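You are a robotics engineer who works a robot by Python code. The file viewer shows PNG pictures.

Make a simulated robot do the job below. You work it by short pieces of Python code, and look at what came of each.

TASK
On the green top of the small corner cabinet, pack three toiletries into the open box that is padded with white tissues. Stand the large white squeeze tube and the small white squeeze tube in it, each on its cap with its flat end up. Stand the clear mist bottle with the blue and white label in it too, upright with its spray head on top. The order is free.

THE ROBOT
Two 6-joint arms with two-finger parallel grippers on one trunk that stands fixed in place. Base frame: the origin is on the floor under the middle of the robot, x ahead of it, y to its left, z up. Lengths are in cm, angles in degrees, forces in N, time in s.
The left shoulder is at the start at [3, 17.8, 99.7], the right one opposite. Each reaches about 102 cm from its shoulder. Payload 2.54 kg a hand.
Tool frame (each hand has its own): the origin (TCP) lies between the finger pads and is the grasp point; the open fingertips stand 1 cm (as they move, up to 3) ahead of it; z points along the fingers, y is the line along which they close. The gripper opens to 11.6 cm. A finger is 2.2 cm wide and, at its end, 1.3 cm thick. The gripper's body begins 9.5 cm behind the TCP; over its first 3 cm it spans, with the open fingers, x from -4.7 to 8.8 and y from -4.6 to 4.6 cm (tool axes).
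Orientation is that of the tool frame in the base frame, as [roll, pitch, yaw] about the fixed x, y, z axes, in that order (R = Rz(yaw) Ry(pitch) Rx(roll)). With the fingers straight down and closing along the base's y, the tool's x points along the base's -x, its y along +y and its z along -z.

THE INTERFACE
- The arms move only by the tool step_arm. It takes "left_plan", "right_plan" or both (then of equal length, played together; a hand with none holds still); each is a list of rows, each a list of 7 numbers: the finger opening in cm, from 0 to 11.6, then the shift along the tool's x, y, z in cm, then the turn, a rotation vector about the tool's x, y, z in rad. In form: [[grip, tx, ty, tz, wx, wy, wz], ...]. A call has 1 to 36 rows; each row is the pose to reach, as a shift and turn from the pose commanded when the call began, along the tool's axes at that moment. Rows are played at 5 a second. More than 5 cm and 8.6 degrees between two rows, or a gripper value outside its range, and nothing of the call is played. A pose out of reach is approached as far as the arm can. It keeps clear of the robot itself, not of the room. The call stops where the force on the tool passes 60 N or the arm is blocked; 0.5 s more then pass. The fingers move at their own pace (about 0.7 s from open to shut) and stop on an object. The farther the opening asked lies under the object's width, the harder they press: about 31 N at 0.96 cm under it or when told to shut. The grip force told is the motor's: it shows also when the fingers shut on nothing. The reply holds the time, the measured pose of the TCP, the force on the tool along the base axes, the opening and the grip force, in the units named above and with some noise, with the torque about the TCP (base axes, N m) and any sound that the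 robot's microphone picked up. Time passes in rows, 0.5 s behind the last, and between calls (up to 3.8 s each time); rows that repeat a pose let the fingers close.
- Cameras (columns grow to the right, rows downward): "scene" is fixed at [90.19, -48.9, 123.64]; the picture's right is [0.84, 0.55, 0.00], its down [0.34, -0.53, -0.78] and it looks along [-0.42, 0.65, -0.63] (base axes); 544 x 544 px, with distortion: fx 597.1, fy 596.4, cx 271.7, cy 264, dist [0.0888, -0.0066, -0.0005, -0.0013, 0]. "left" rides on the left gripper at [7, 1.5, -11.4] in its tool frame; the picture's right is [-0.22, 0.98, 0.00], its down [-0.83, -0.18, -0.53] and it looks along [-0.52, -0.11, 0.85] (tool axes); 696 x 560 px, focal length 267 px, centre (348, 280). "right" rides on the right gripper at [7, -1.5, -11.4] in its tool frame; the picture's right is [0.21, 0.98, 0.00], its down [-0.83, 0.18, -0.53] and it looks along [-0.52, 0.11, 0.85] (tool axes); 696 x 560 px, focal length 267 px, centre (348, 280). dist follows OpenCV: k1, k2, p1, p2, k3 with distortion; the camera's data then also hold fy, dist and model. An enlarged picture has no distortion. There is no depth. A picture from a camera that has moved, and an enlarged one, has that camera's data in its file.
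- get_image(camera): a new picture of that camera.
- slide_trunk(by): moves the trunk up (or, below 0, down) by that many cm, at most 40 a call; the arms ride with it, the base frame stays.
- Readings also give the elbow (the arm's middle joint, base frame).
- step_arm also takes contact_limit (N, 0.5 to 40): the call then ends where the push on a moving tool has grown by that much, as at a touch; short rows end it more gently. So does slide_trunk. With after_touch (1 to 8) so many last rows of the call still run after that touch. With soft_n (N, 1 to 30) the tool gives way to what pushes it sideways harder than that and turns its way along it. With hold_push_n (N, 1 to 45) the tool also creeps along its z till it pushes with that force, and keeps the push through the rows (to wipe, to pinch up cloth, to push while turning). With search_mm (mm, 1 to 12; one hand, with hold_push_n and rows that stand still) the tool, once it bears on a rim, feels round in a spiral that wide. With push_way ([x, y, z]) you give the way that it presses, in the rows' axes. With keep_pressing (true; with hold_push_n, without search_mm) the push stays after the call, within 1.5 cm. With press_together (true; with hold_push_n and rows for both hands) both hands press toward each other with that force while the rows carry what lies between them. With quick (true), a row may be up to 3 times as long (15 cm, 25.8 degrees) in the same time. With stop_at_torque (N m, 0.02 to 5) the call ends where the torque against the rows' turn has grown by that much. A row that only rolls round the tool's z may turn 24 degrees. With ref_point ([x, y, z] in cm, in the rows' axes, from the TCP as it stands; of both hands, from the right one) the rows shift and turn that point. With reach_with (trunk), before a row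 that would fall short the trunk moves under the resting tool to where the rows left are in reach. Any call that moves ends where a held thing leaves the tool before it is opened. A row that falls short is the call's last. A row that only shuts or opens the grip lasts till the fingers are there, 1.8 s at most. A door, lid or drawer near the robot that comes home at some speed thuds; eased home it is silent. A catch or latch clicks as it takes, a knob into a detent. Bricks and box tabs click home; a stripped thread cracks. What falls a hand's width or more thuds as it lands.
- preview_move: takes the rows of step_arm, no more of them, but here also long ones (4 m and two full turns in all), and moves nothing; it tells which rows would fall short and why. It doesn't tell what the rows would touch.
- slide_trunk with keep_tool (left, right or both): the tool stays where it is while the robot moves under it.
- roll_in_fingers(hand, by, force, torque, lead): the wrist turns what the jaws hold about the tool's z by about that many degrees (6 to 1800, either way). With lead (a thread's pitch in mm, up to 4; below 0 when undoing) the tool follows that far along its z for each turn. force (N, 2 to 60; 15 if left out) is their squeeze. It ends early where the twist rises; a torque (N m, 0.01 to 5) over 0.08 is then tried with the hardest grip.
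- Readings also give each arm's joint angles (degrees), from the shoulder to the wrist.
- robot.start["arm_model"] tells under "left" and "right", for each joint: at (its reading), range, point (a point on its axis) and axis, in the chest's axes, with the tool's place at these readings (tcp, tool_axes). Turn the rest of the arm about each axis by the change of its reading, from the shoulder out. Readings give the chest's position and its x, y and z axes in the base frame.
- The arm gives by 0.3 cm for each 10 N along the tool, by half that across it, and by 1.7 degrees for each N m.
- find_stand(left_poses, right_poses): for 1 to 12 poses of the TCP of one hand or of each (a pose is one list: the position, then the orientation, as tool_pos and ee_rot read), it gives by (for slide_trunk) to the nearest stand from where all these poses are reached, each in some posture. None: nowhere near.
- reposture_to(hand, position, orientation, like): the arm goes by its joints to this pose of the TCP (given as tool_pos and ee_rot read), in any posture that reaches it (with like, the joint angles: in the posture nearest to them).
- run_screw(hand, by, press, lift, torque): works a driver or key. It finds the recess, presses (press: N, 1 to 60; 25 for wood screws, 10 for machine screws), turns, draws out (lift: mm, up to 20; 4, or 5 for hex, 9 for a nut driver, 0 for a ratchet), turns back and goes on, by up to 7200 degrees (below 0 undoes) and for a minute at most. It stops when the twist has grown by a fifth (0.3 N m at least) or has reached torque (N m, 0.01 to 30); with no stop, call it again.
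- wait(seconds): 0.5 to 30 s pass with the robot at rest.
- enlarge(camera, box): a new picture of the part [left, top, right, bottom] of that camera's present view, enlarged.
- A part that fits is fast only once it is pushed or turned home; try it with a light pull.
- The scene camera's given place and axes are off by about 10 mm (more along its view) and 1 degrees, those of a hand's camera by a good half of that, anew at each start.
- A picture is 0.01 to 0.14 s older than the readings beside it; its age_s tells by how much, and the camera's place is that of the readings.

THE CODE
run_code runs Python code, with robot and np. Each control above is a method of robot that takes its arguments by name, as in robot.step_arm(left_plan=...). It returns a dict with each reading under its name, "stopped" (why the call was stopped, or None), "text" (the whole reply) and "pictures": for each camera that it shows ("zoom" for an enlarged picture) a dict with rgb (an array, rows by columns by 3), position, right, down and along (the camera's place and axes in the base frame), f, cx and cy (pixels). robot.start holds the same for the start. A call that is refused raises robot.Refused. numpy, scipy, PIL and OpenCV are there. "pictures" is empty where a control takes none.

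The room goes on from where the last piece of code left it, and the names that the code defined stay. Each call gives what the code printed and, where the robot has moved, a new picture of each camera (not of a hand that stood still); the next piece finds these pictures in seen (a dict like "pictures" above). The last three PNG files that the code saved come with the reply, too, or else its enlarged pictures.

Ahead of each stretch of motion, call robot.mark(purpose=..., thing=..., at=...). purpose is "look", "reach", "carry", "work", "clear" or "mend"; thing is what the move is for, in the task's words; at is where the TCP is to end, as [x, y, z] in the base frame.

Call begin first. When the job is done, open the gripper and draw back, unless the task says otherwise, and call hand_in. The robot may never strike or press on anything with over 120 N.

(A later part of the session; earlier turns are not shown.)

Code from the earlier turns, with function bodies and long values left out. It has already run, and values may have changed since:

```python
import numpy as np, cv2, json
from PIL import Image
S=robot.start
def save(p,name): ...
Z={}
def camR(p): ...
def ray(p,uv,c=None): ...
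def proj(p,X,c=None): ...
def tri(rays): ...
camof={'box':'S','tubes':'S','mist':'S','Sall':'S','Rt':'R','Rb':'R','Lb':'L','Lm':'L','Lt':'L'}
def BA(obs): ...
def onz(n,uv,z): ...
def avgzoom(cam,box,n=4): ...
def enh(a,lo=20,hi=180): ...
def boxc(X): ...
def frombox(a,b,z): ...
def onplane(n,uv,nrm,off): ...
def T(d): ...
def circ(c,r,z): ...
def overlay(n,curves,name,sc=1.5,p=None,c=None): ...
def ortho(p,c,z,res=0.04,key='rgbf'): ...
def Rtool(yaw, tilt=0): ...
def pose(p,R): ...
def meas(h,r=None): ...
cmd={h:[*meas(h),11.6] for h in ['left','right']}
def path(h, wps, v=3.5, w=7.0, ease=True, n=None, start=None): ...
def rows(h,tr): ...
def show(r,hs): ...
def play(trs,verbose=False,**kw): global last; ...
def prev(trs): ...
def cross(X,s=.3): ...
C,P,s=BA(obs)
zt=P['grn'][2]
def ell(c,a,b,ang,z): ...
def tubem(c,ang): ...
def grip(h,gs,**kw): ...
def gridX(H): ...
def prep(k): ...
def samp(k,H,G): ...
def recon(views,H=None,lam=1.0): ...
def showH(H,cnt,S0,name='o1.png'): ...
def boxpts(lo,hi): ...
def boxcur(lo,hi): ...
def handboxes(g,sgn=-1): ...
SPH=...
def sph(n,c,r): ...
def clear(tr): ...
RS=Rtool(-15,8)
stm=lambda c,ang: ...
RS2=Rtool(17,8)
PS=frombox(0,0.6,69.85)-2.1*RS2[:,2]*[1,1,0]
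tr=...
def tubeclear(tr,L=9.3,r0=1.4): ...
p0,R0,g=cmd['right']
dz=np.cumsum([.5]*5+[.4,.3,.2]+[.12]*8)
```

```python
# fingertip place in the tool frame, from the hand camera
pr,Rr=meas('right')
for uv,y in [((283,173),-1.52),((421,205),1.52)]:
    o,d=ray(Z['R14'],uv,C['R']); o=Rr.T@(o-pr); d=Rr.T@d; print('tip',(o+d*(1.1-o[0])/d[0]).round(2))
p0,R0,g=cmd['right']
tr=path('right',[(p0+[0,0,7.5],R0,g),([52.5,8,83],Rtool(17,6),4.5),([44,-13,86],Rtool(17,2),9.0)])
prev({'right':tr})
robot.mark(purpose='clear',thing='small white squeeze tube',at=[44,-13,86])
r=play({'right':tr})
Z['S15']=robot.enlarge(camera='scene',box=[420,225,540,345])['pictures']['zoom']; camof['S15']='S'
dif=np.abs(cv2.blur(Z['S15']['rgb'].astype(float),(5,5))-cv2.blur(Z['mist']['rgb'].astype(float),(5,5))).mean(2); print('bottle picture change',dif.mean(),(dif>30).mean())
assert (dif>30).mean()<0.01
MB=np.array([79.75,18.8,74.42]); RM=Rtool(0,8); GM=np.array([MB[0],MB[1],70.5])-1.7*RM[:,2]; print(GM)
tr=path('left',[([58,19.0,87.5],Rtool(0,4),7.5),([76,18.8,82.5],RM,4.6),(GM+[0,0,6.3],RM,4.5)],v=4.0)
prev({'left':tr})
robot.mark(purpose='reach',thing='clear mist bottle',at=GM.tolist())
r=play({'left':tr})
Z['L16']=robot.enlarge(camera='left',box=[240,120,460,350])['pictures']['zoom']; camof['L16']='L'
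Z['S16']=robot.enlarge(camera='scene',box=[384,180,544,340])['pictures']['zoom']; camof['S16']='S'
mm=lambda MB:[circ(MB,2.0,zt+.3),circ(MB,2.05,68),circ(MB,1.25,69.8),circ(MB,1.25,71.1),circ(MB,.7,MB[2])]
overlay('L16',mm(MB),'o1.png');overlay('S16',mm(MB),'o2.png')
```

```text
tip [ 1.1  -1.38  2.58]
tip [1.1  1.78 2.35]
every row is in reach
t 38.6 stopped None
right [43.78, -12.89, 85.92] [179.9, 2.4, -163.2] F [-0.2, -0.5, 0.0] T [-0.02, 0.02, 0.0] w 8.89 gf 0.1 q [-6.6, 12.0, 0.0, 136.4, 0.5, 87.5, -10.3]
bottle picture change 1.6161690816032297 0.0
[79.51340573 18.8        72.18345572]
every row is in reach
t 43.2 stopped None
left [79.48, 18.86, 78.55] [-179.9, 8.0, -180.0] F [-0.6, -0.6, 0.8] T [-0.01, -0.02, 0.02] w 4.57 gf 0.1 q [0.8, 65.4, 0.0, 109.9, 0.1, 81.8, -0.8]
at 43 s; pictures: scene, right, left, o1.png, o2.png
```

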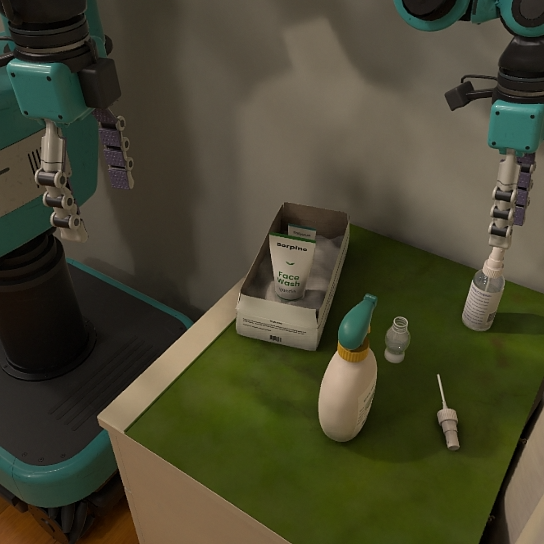

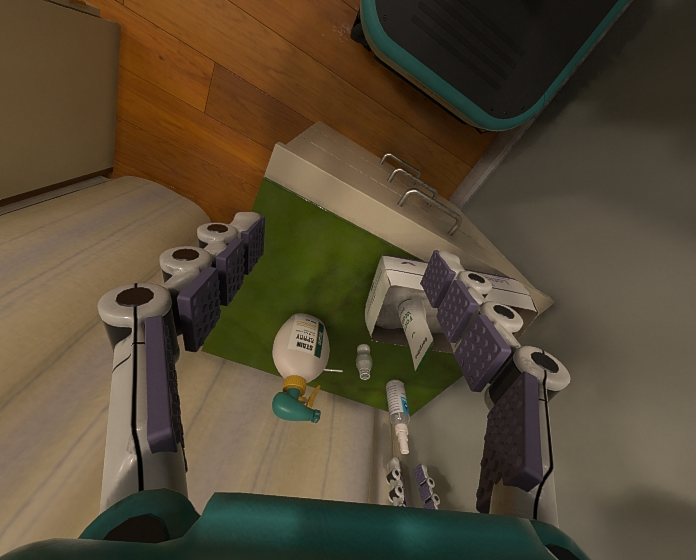

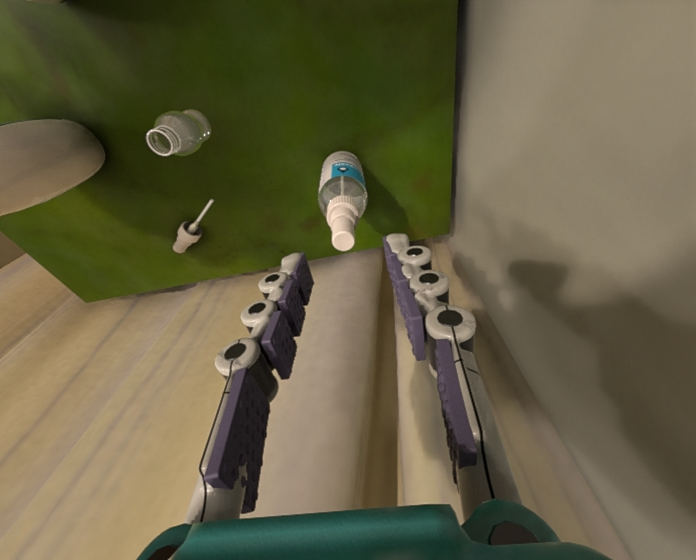

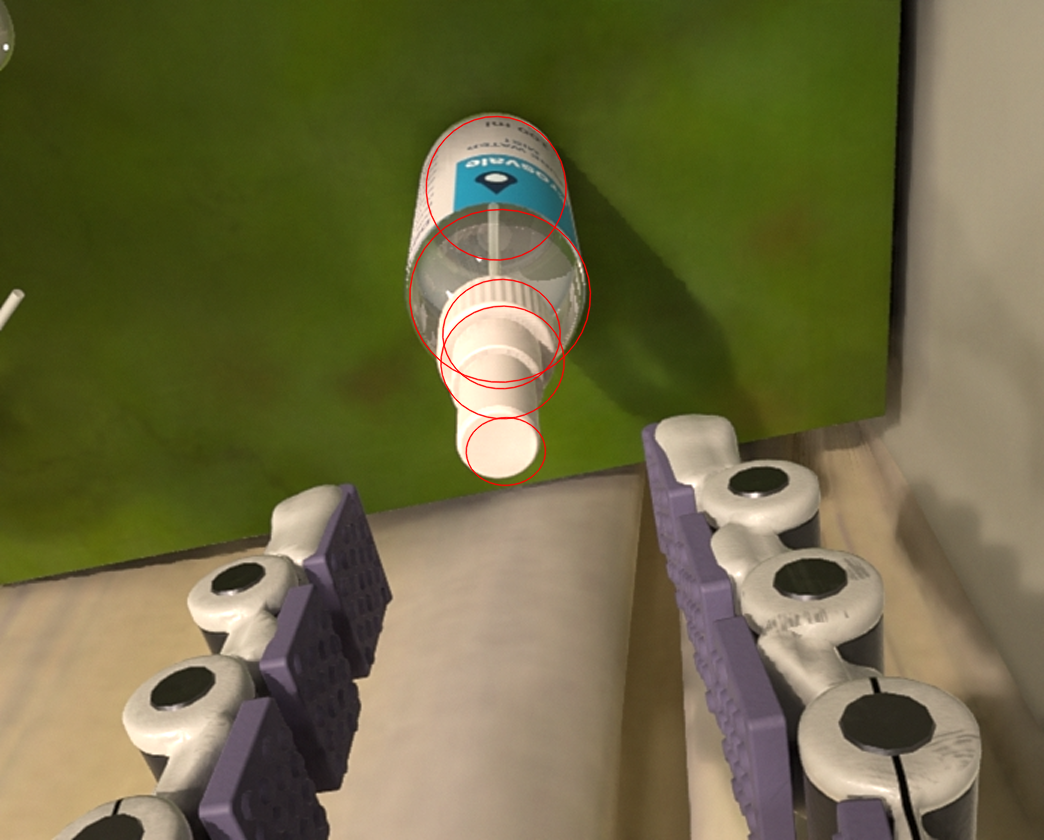

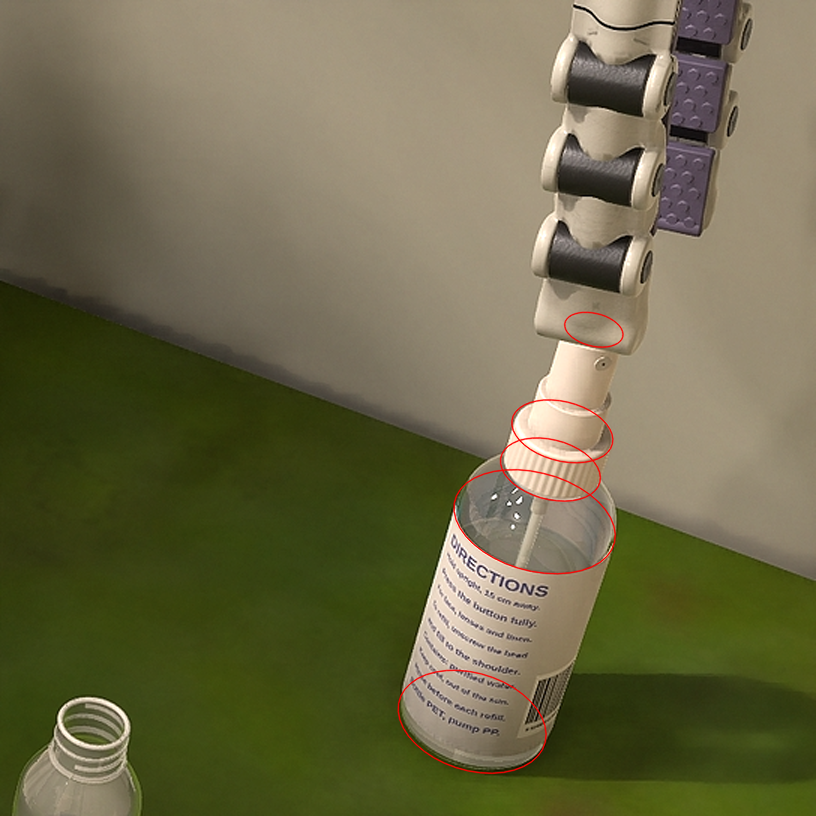

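```python
M2=onz('L16',(497/1.5,443/1.5),74.42); print(M2)
pr,Rr=meas('left'); ys=[]
for uv in [(354/1.5,487/1.5),(643/1.5,428/1.5)]:
    o,d=ray(Z['L16'],uv,C['L']); o=Rr.T@(o-pr); d=Rr.T@d; t=(o+d*(1.1-o[0])/d[0]); ys.append(t[1]); print('tip',t.round(2))
GM=np.array([M2[0]+.03,M2[1]-np.mean(ys),70.5])-1.7*RM[:,2]; print(GM)
tr=path('left',[(GM+[0,0,3.5],RM,4.2),(GM,RM,3.7)],v=2.0)
r=play({'left':tr})
Z['L17']=robot.enlarge(camera='left',box=[240,150,460,380])['pictures']['zoom']; camof['L17']='L'
Z['S17']=robot.enlarge(camera='scene',box=[420,215,544,339])['pictures']['zoom']; camof['S17']='S'
Z['R17']=robot.enlarge(camera='right',box=[350,370,460,480])['pictures']['zoom']; camof['R17']='R'
```

```text
[79.53861132 18.69537978 74.42      ]
tip [ 1.1  -2.31  2.12]
tip [1.1  2.3  2.19]
[79.33201705 18.70035181 72.18345572]
t 44.9 stopped None
left [79.37, 18.66, 72.45] [-179.9, 7.9, -180.0] F [0.0, 0.4, -0.1] T [0.0, -0.01, -0.02] w 3.76 gf 0.2 q [0.7, 70.5, 0.0, 116.3, 0.1, 81.9, -0.7]
at 45 s; pictures: scene, left, 113_zoom.png, 114_zoom.png, 115_zoom.png
```

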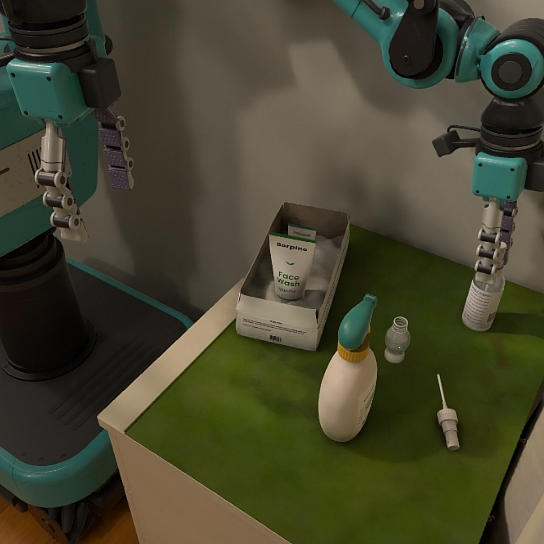

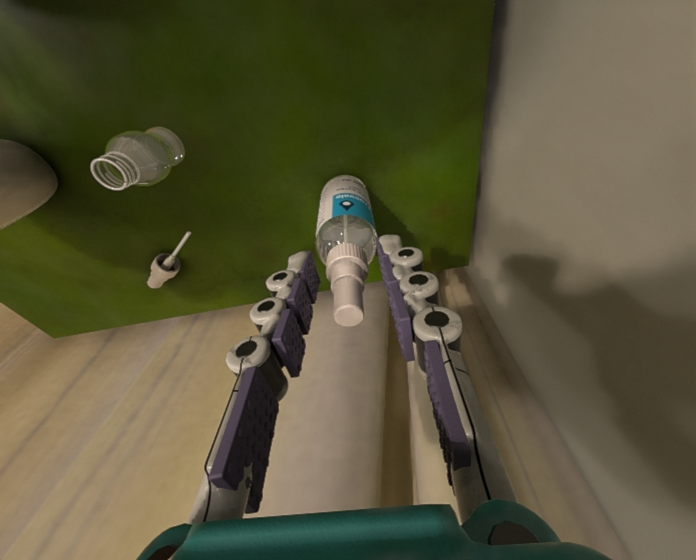

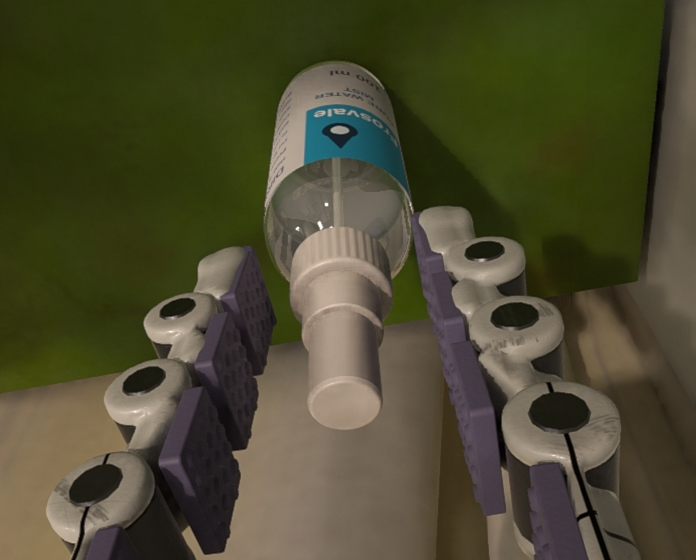

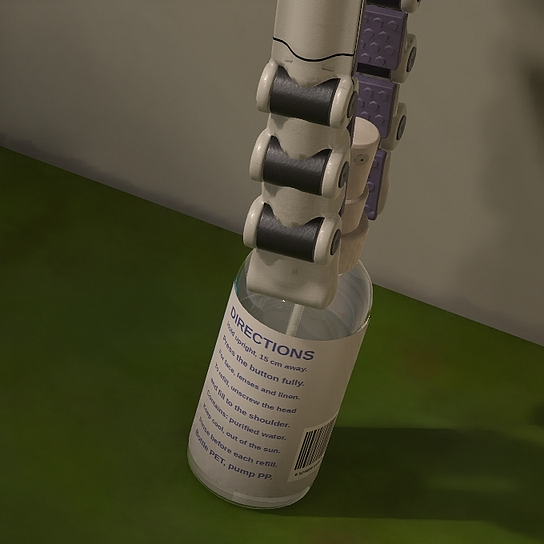

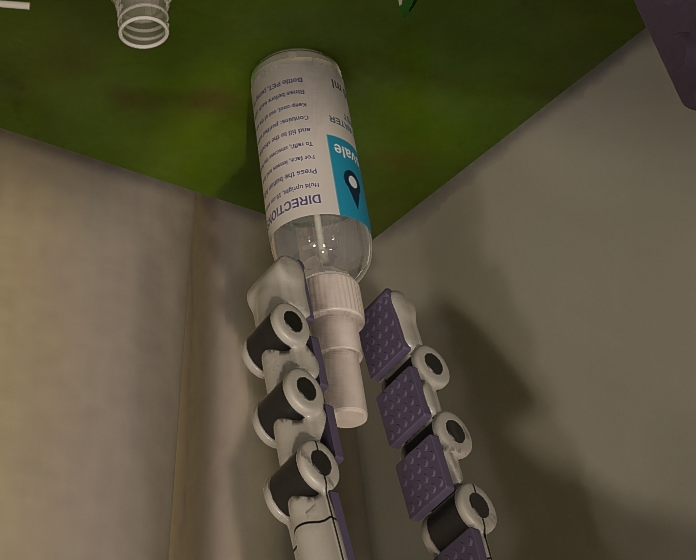

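```python
p0,R0,g=cmd['left']; p1=p0+[0,0.03,-0.1]
r=play({'left':[(p1,R0,2.8),(p1,R0,1.85)]})
Z['L18']=robot.enlarge(camera='left',box=[240,150,460,380])['pictures']['zoom']; camof['L18']='L'
Z['R18']=robot.enlarge(camera='right',box=[350,370,460,480])['pictures']['zoom']; camof['R18']='R'
```

```text
t 45.9 stopped None
left [79.34, 18.65, 72.31] [179.8, 8.1, 180.0] F [-0.5, 0.4, -0.4] T [0.03, 0.01, -0.01] w 2.33 gf 13.0 q [0.7, 70.5, 0.0, 116.5, -0.1, 81.7, -0.7]
at 46 s; pictures: scene, left, 118_zoom.png, 119_zoom.png
```

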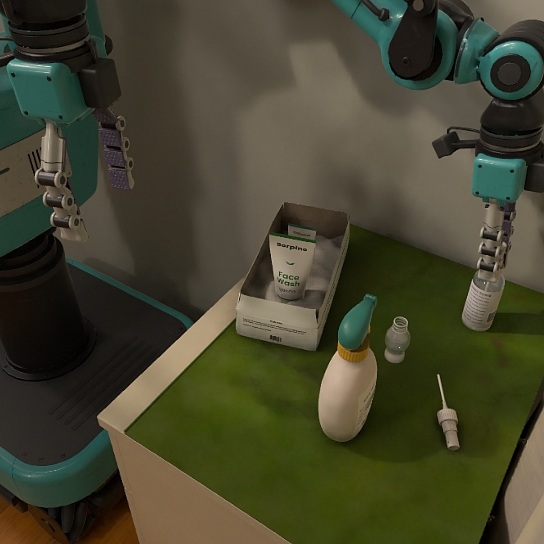

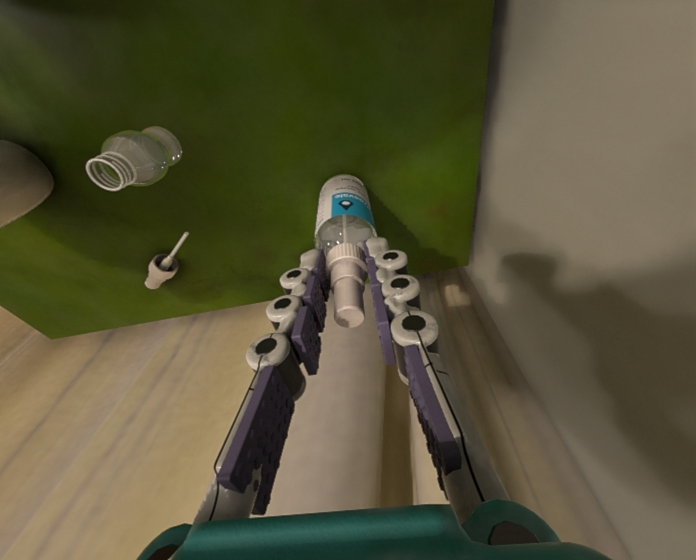

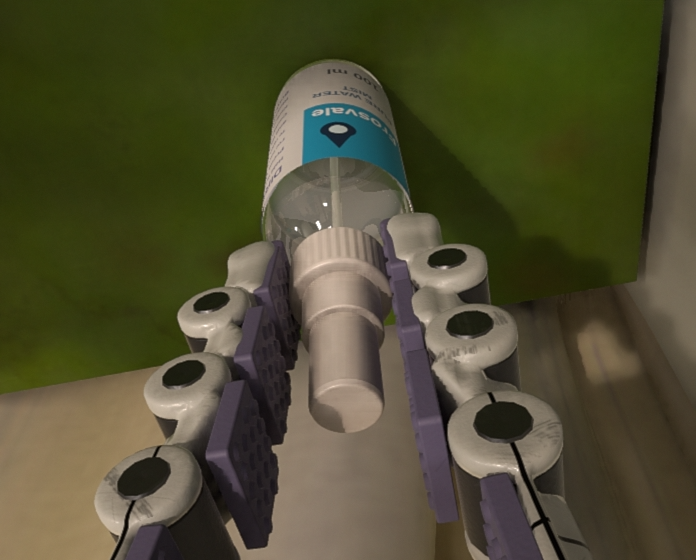

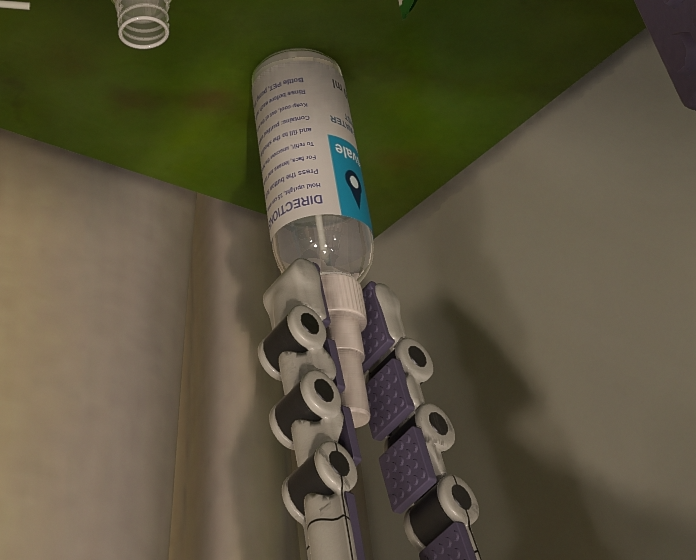

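```python
p0,R0,g=cmd['left']
PM=frombox(0,6.5,72.65)-1.7*RM[:,2]*[1,1,0]; print(PM)
tr=path('left',[(p0+[-.2,0,3.5],RM,g),([74,18.5,81.5],RM,g),([62,17.8,83.3],RM,g),([55.2,17.1,82.8],RM,g),([PM[0],PM[1],80.3],RM,g),([PM[0],PM[1],76.5],RM,g)],v=2.8)
print(len(tr)); prev({'left':tr})
robot.mark(purpose='carry',thing='clear mist bottle',at=PM.tolist())
r=play({'left':tr})
Z['L19']=robot.enlarge(camera='left',box=[240,150,460,380])['pictures']['zoom']; camof['L19']='L'
Z['S19']=robot.enlarge(camera='scene',box=[210,150,400,340])['pictures']['zoom']; camof['S19']='S'
```

```text
[53.06923719 16.86765498 72.65      ]
16
every row is in reach
t 49.7 stopped None
left [52.97, 16.74, 76.61] [179.9, 8.1, 180.0] F [-0.2, 0.9, -1.0] T [-0.01, 0.02, -0.03] w 2.33 gf 13.5 q [-1.3, 33.6, 0.0, 149.2, -0.3, 81.8, 1.3]
at 50 s; pictures: scene, left, 123_zoom.png, 124_zoom.png
```

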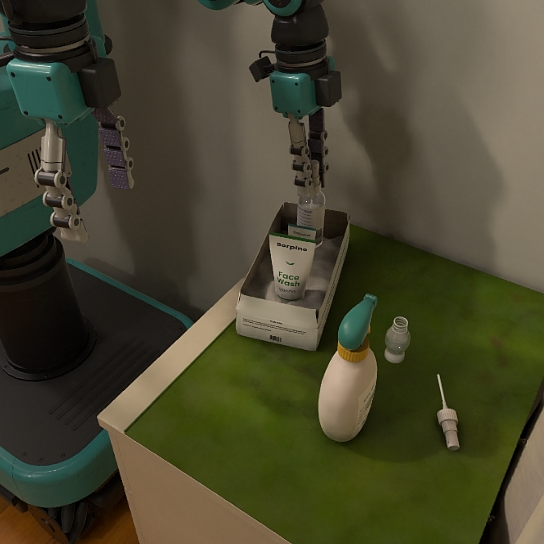

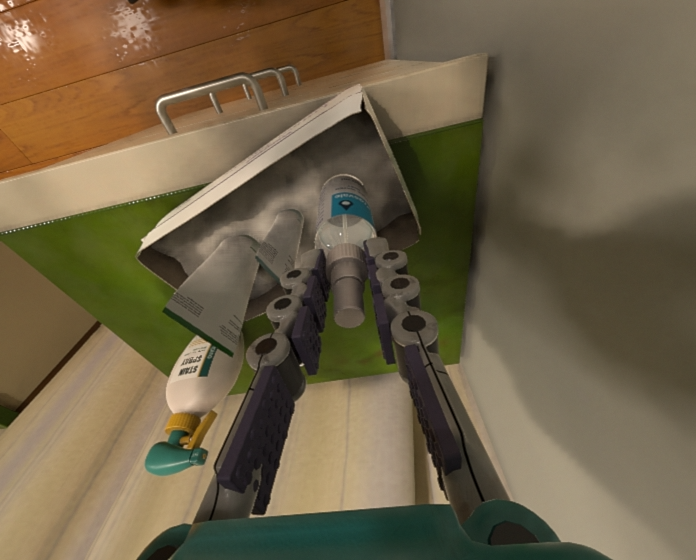

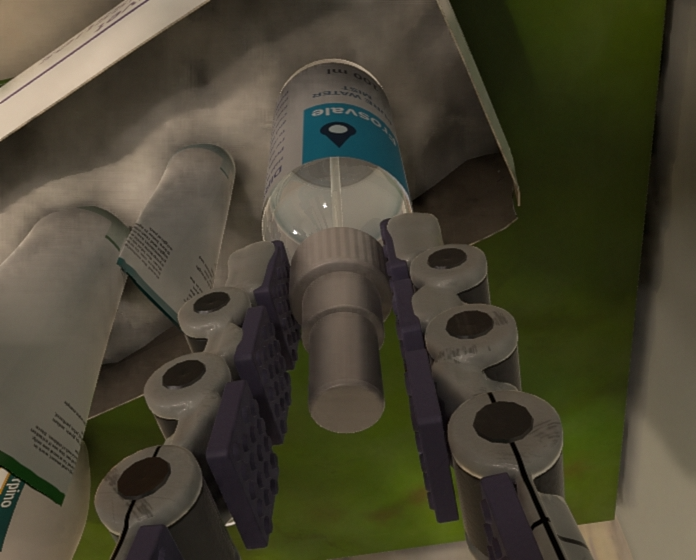

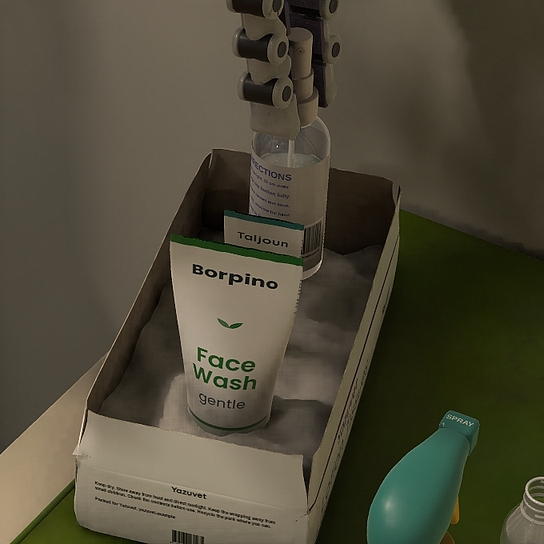

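```python
p0,R0,g=cmd['left']
dz=np.cumsum([.5]*5+[.4,.3,.2]+[.12]*9)
print(p0[2]-dz[-1])
r=play({'left':[(p0-[0,0,d],R0,g) for d in dz]},contact_limit=2.5)
Z['L20']=robot.enlarge(camera='left',box=[200,130,470,380])['pictures']['zoom']; camof['L20']='L'
Z['S20']=robot.enlarge(camera='scene',box=[210,150,400,340])['pictures']['zoom']; camof['S20']='S'
```

```text
72.02
t 53.2 stopped stopped in row 15 (left hand): the force on the tool changed by as much as was asked; the commanded pose now lies on the row's line, as far along as the tool got
left [53.03, 16.91, 72.72] [179.8, 8.1, 180.0] F [0.5, 0.4, -1.0] T [-0.01, 0.0, -0.02] w 2.33 gf 13.6 q [-1.3, 39.7, 0.0, 155.1, -0.3, 81.8, 1.3]
at 53 s; pictures: scene, left, 127_zoom.png, 128_zoom.png
```

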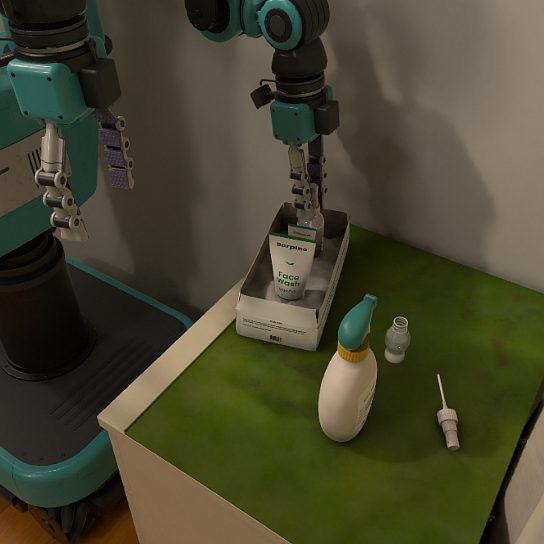

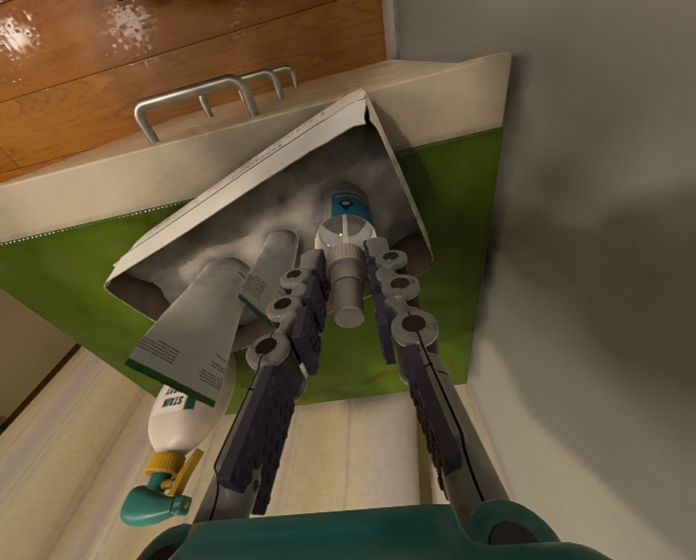

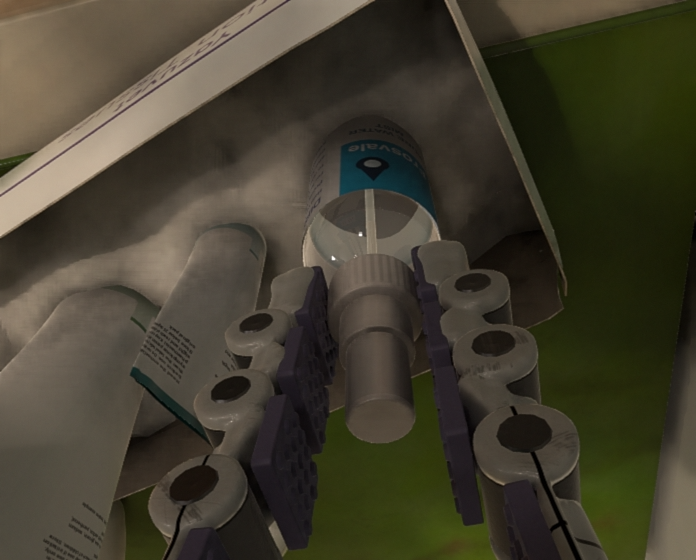

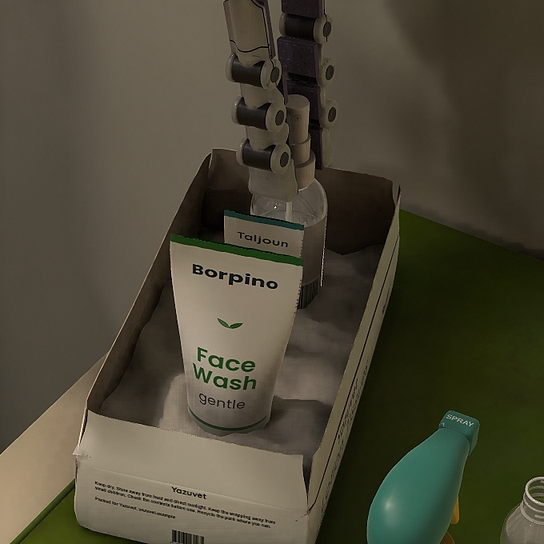

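```python
p0,R0,g=cmd['left']
tr=[(p0,R0,2.7),(p0,R0,3.7)]+path('left',[(p0+[0,0,7],R0,3.7),([49.5,17.6,84.5],Rtool(0,6),5.5),([41,19,88],Rtool(0,2),9.0)],v=3.2,start=(p0,R0,3.7))
prev({'left':tr})
robot.mark(purpose='clear',thing='clear mist bottle',at=[41,19,88])
r=play({'left':tr},verbose=True)
Z['L21']=robot.enlarge(camera='left',box=[190,150,440,380])['pictures']['zoom']; camof['L21']='L'
Z['S21']=robot.enlarge(camera='scene',box=[210,170,400,360])['pictures']['zoom']; camof['S21']='S'
a=r['pictures']['scene']['rgb'].astype(float); b=S['pictures']['scene']['rgb'].astype(float)
Image.fromarray(((a+b)/2).astype(np.uint8)).resize((1000,1000)).save('o1.png'); save(Z['L21'],'o2.png'); save(Z['S21'],'o3.png')
```

```text
every row is in reach
time_s: 57.0
left_tool_pos: [40.99, 19.08, 87.88]
left_ee_rot: [179.8, 2.1, 179.8]
left_wrist_force: [0.2, 1.0, 0.3]
left_wrist_torque: [0.02, -0.02, 0.02]
left_width: 9.08
left_grasp_force: 0.0
left_joint angles: [1.8, 5.0, 0.0, 133.2, -0.1, 87.8, -1.9]
left_elbow: [5.93, 17.82, 135.18]
right_tool_pos: [43.8, -12.86, 85.92]
right_ee_rot: [-179.9, 2.5, -163.2]
right_wrist_force: [1.1, -0.6, 0.0]
right_wrist_torque: [0.01, 0.01, -0.04]
right_width: 8.89
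right_grasp_force: 0.0
right_joint angles: [-6.7, 12.0, 0.0, 136.4, 0.4, 87.5, -10.2]
right_elbow: [10.39, -16.92, 134.26]
left joints allow a turn about the tool's z of: [170.0, -170.0]
trunk travel left (down, up): [-4.5, 49.5]
chest position: [0.18, 0.07, 99.63]
chest axes: [[1.0, 0.0, -0.0022], [0.0, 1.0, -0.0002], [0.0022, 0.0002, 1.0]]
Traceback (most recent call last):
  File "code31", line 9, in <module>
    a=r['pictures']['scene']['rgb'].astype(float); b=S['pictures']['scene']['rgb'].astype(float)
      ~~~~~~~~~~~~~^^^^^^^^^
KeyError: 'scene'
at 57 s; pictures: scene, left, 132_zoom.png, 133_zoom.png
```

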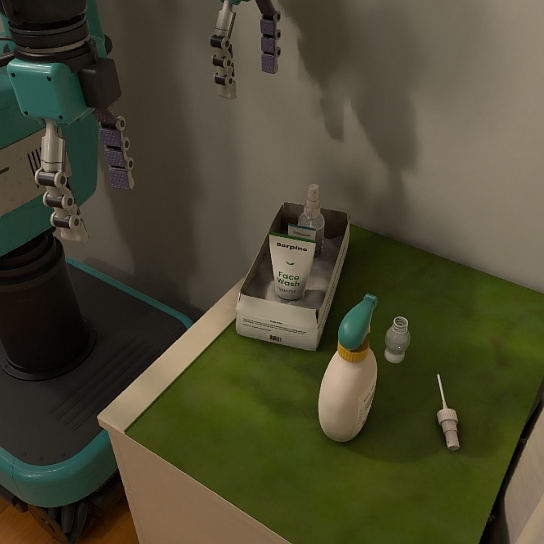

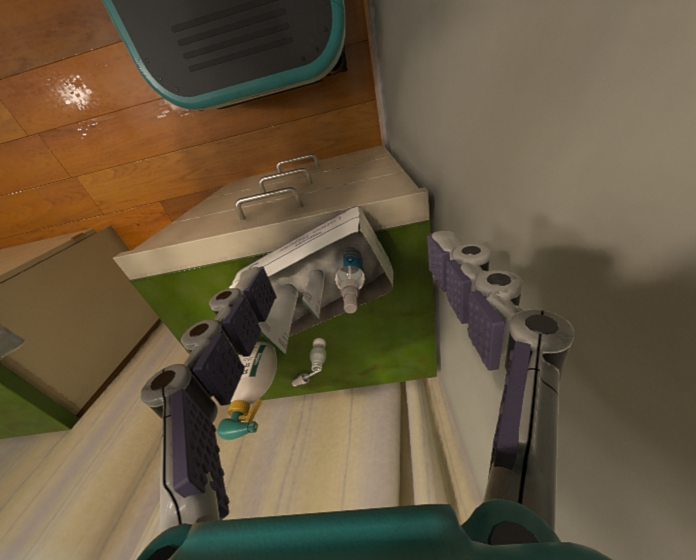

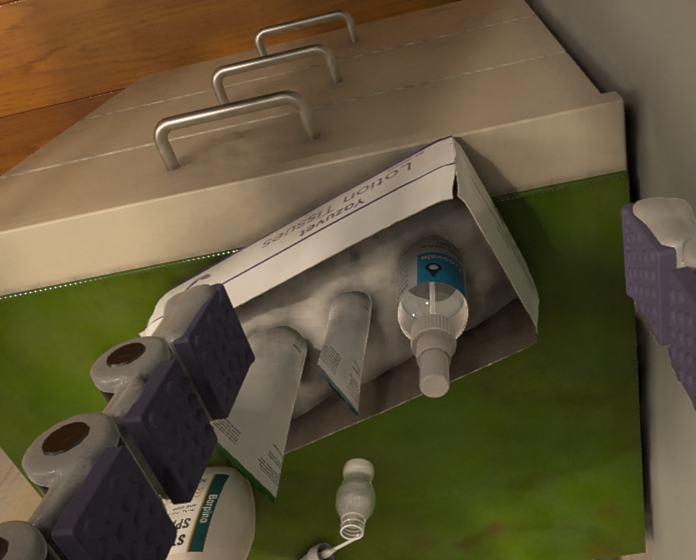

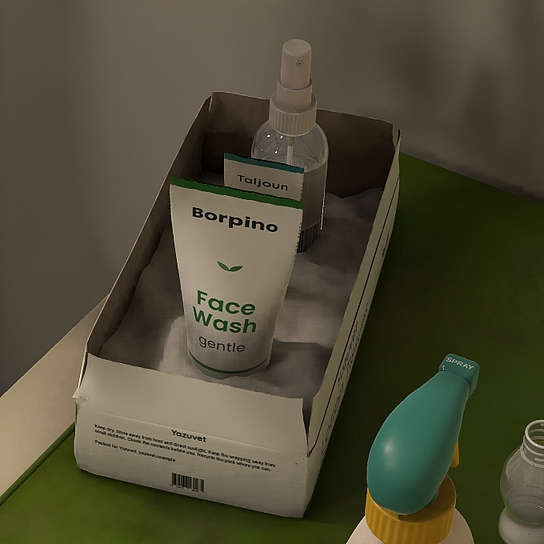

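```python
for n,d in {'mist':{'S21':(296,46),'L21':(434,386)},'smallA':{'S21':(224,153),'L21':(318,365)},'smallB':{'S21':(305,168),'L21':(357,415)},'largeB':{'S21':(304,203),'L21':(274,501)}}.items():
    X,e=T(d); print(n,boxc(X).round(2),e)
a=seen['scene']['rgb'].astype(float); b=S['pictures']['scene']['rgb'].astype(float)
Image.fromarray(((a+b)/2).astype(np.uint8)).resize((1000,1000)).save('o1.png')
```

```text
mist [ 0.11  6.49 74.84] [0.1, 0.1]
smallA [-2.01  0.66 71.88] [0.1, 0.1]
smallB [ 2.06  0.53 71.89] [0.14, 0.14]
largeB [ 3.29 -5.54 74.56] [0.15, 0.15]
at 57 s; pictures: o1.png
```

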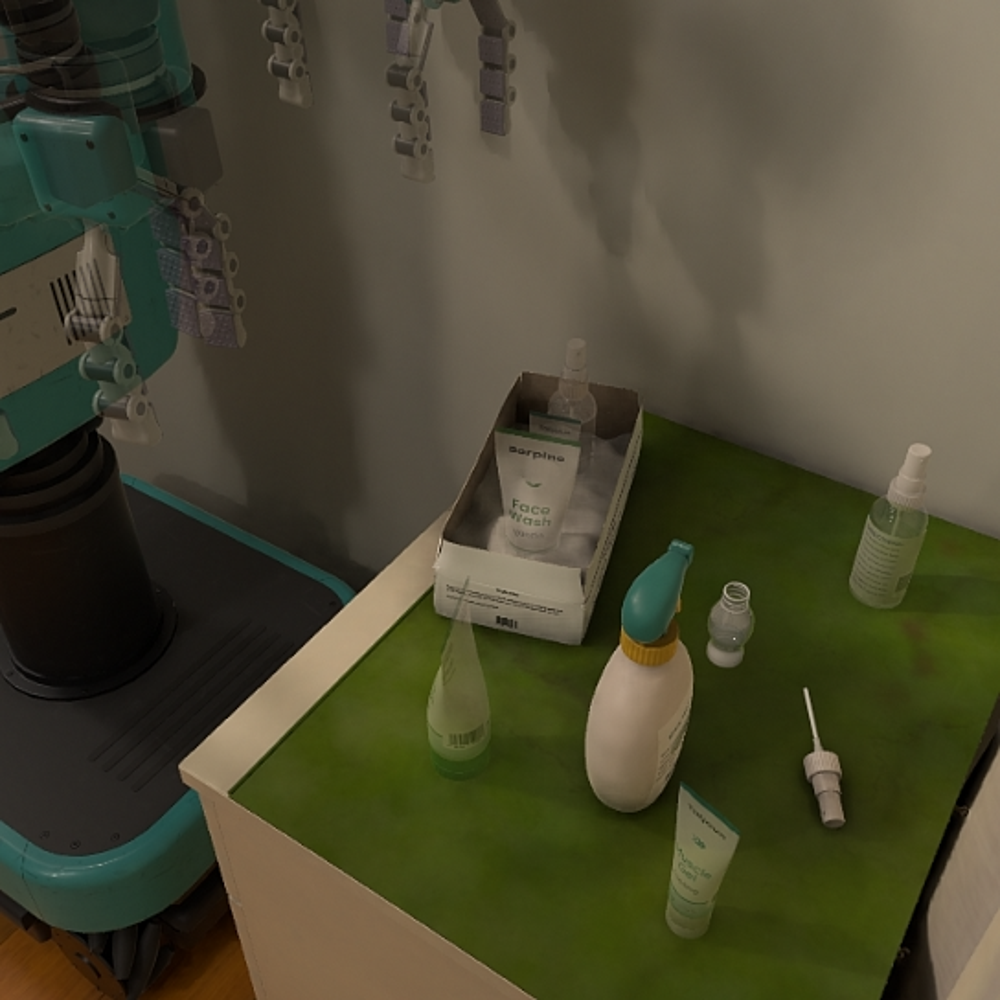

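Request:
hand_in()

```text
Handed in.
```

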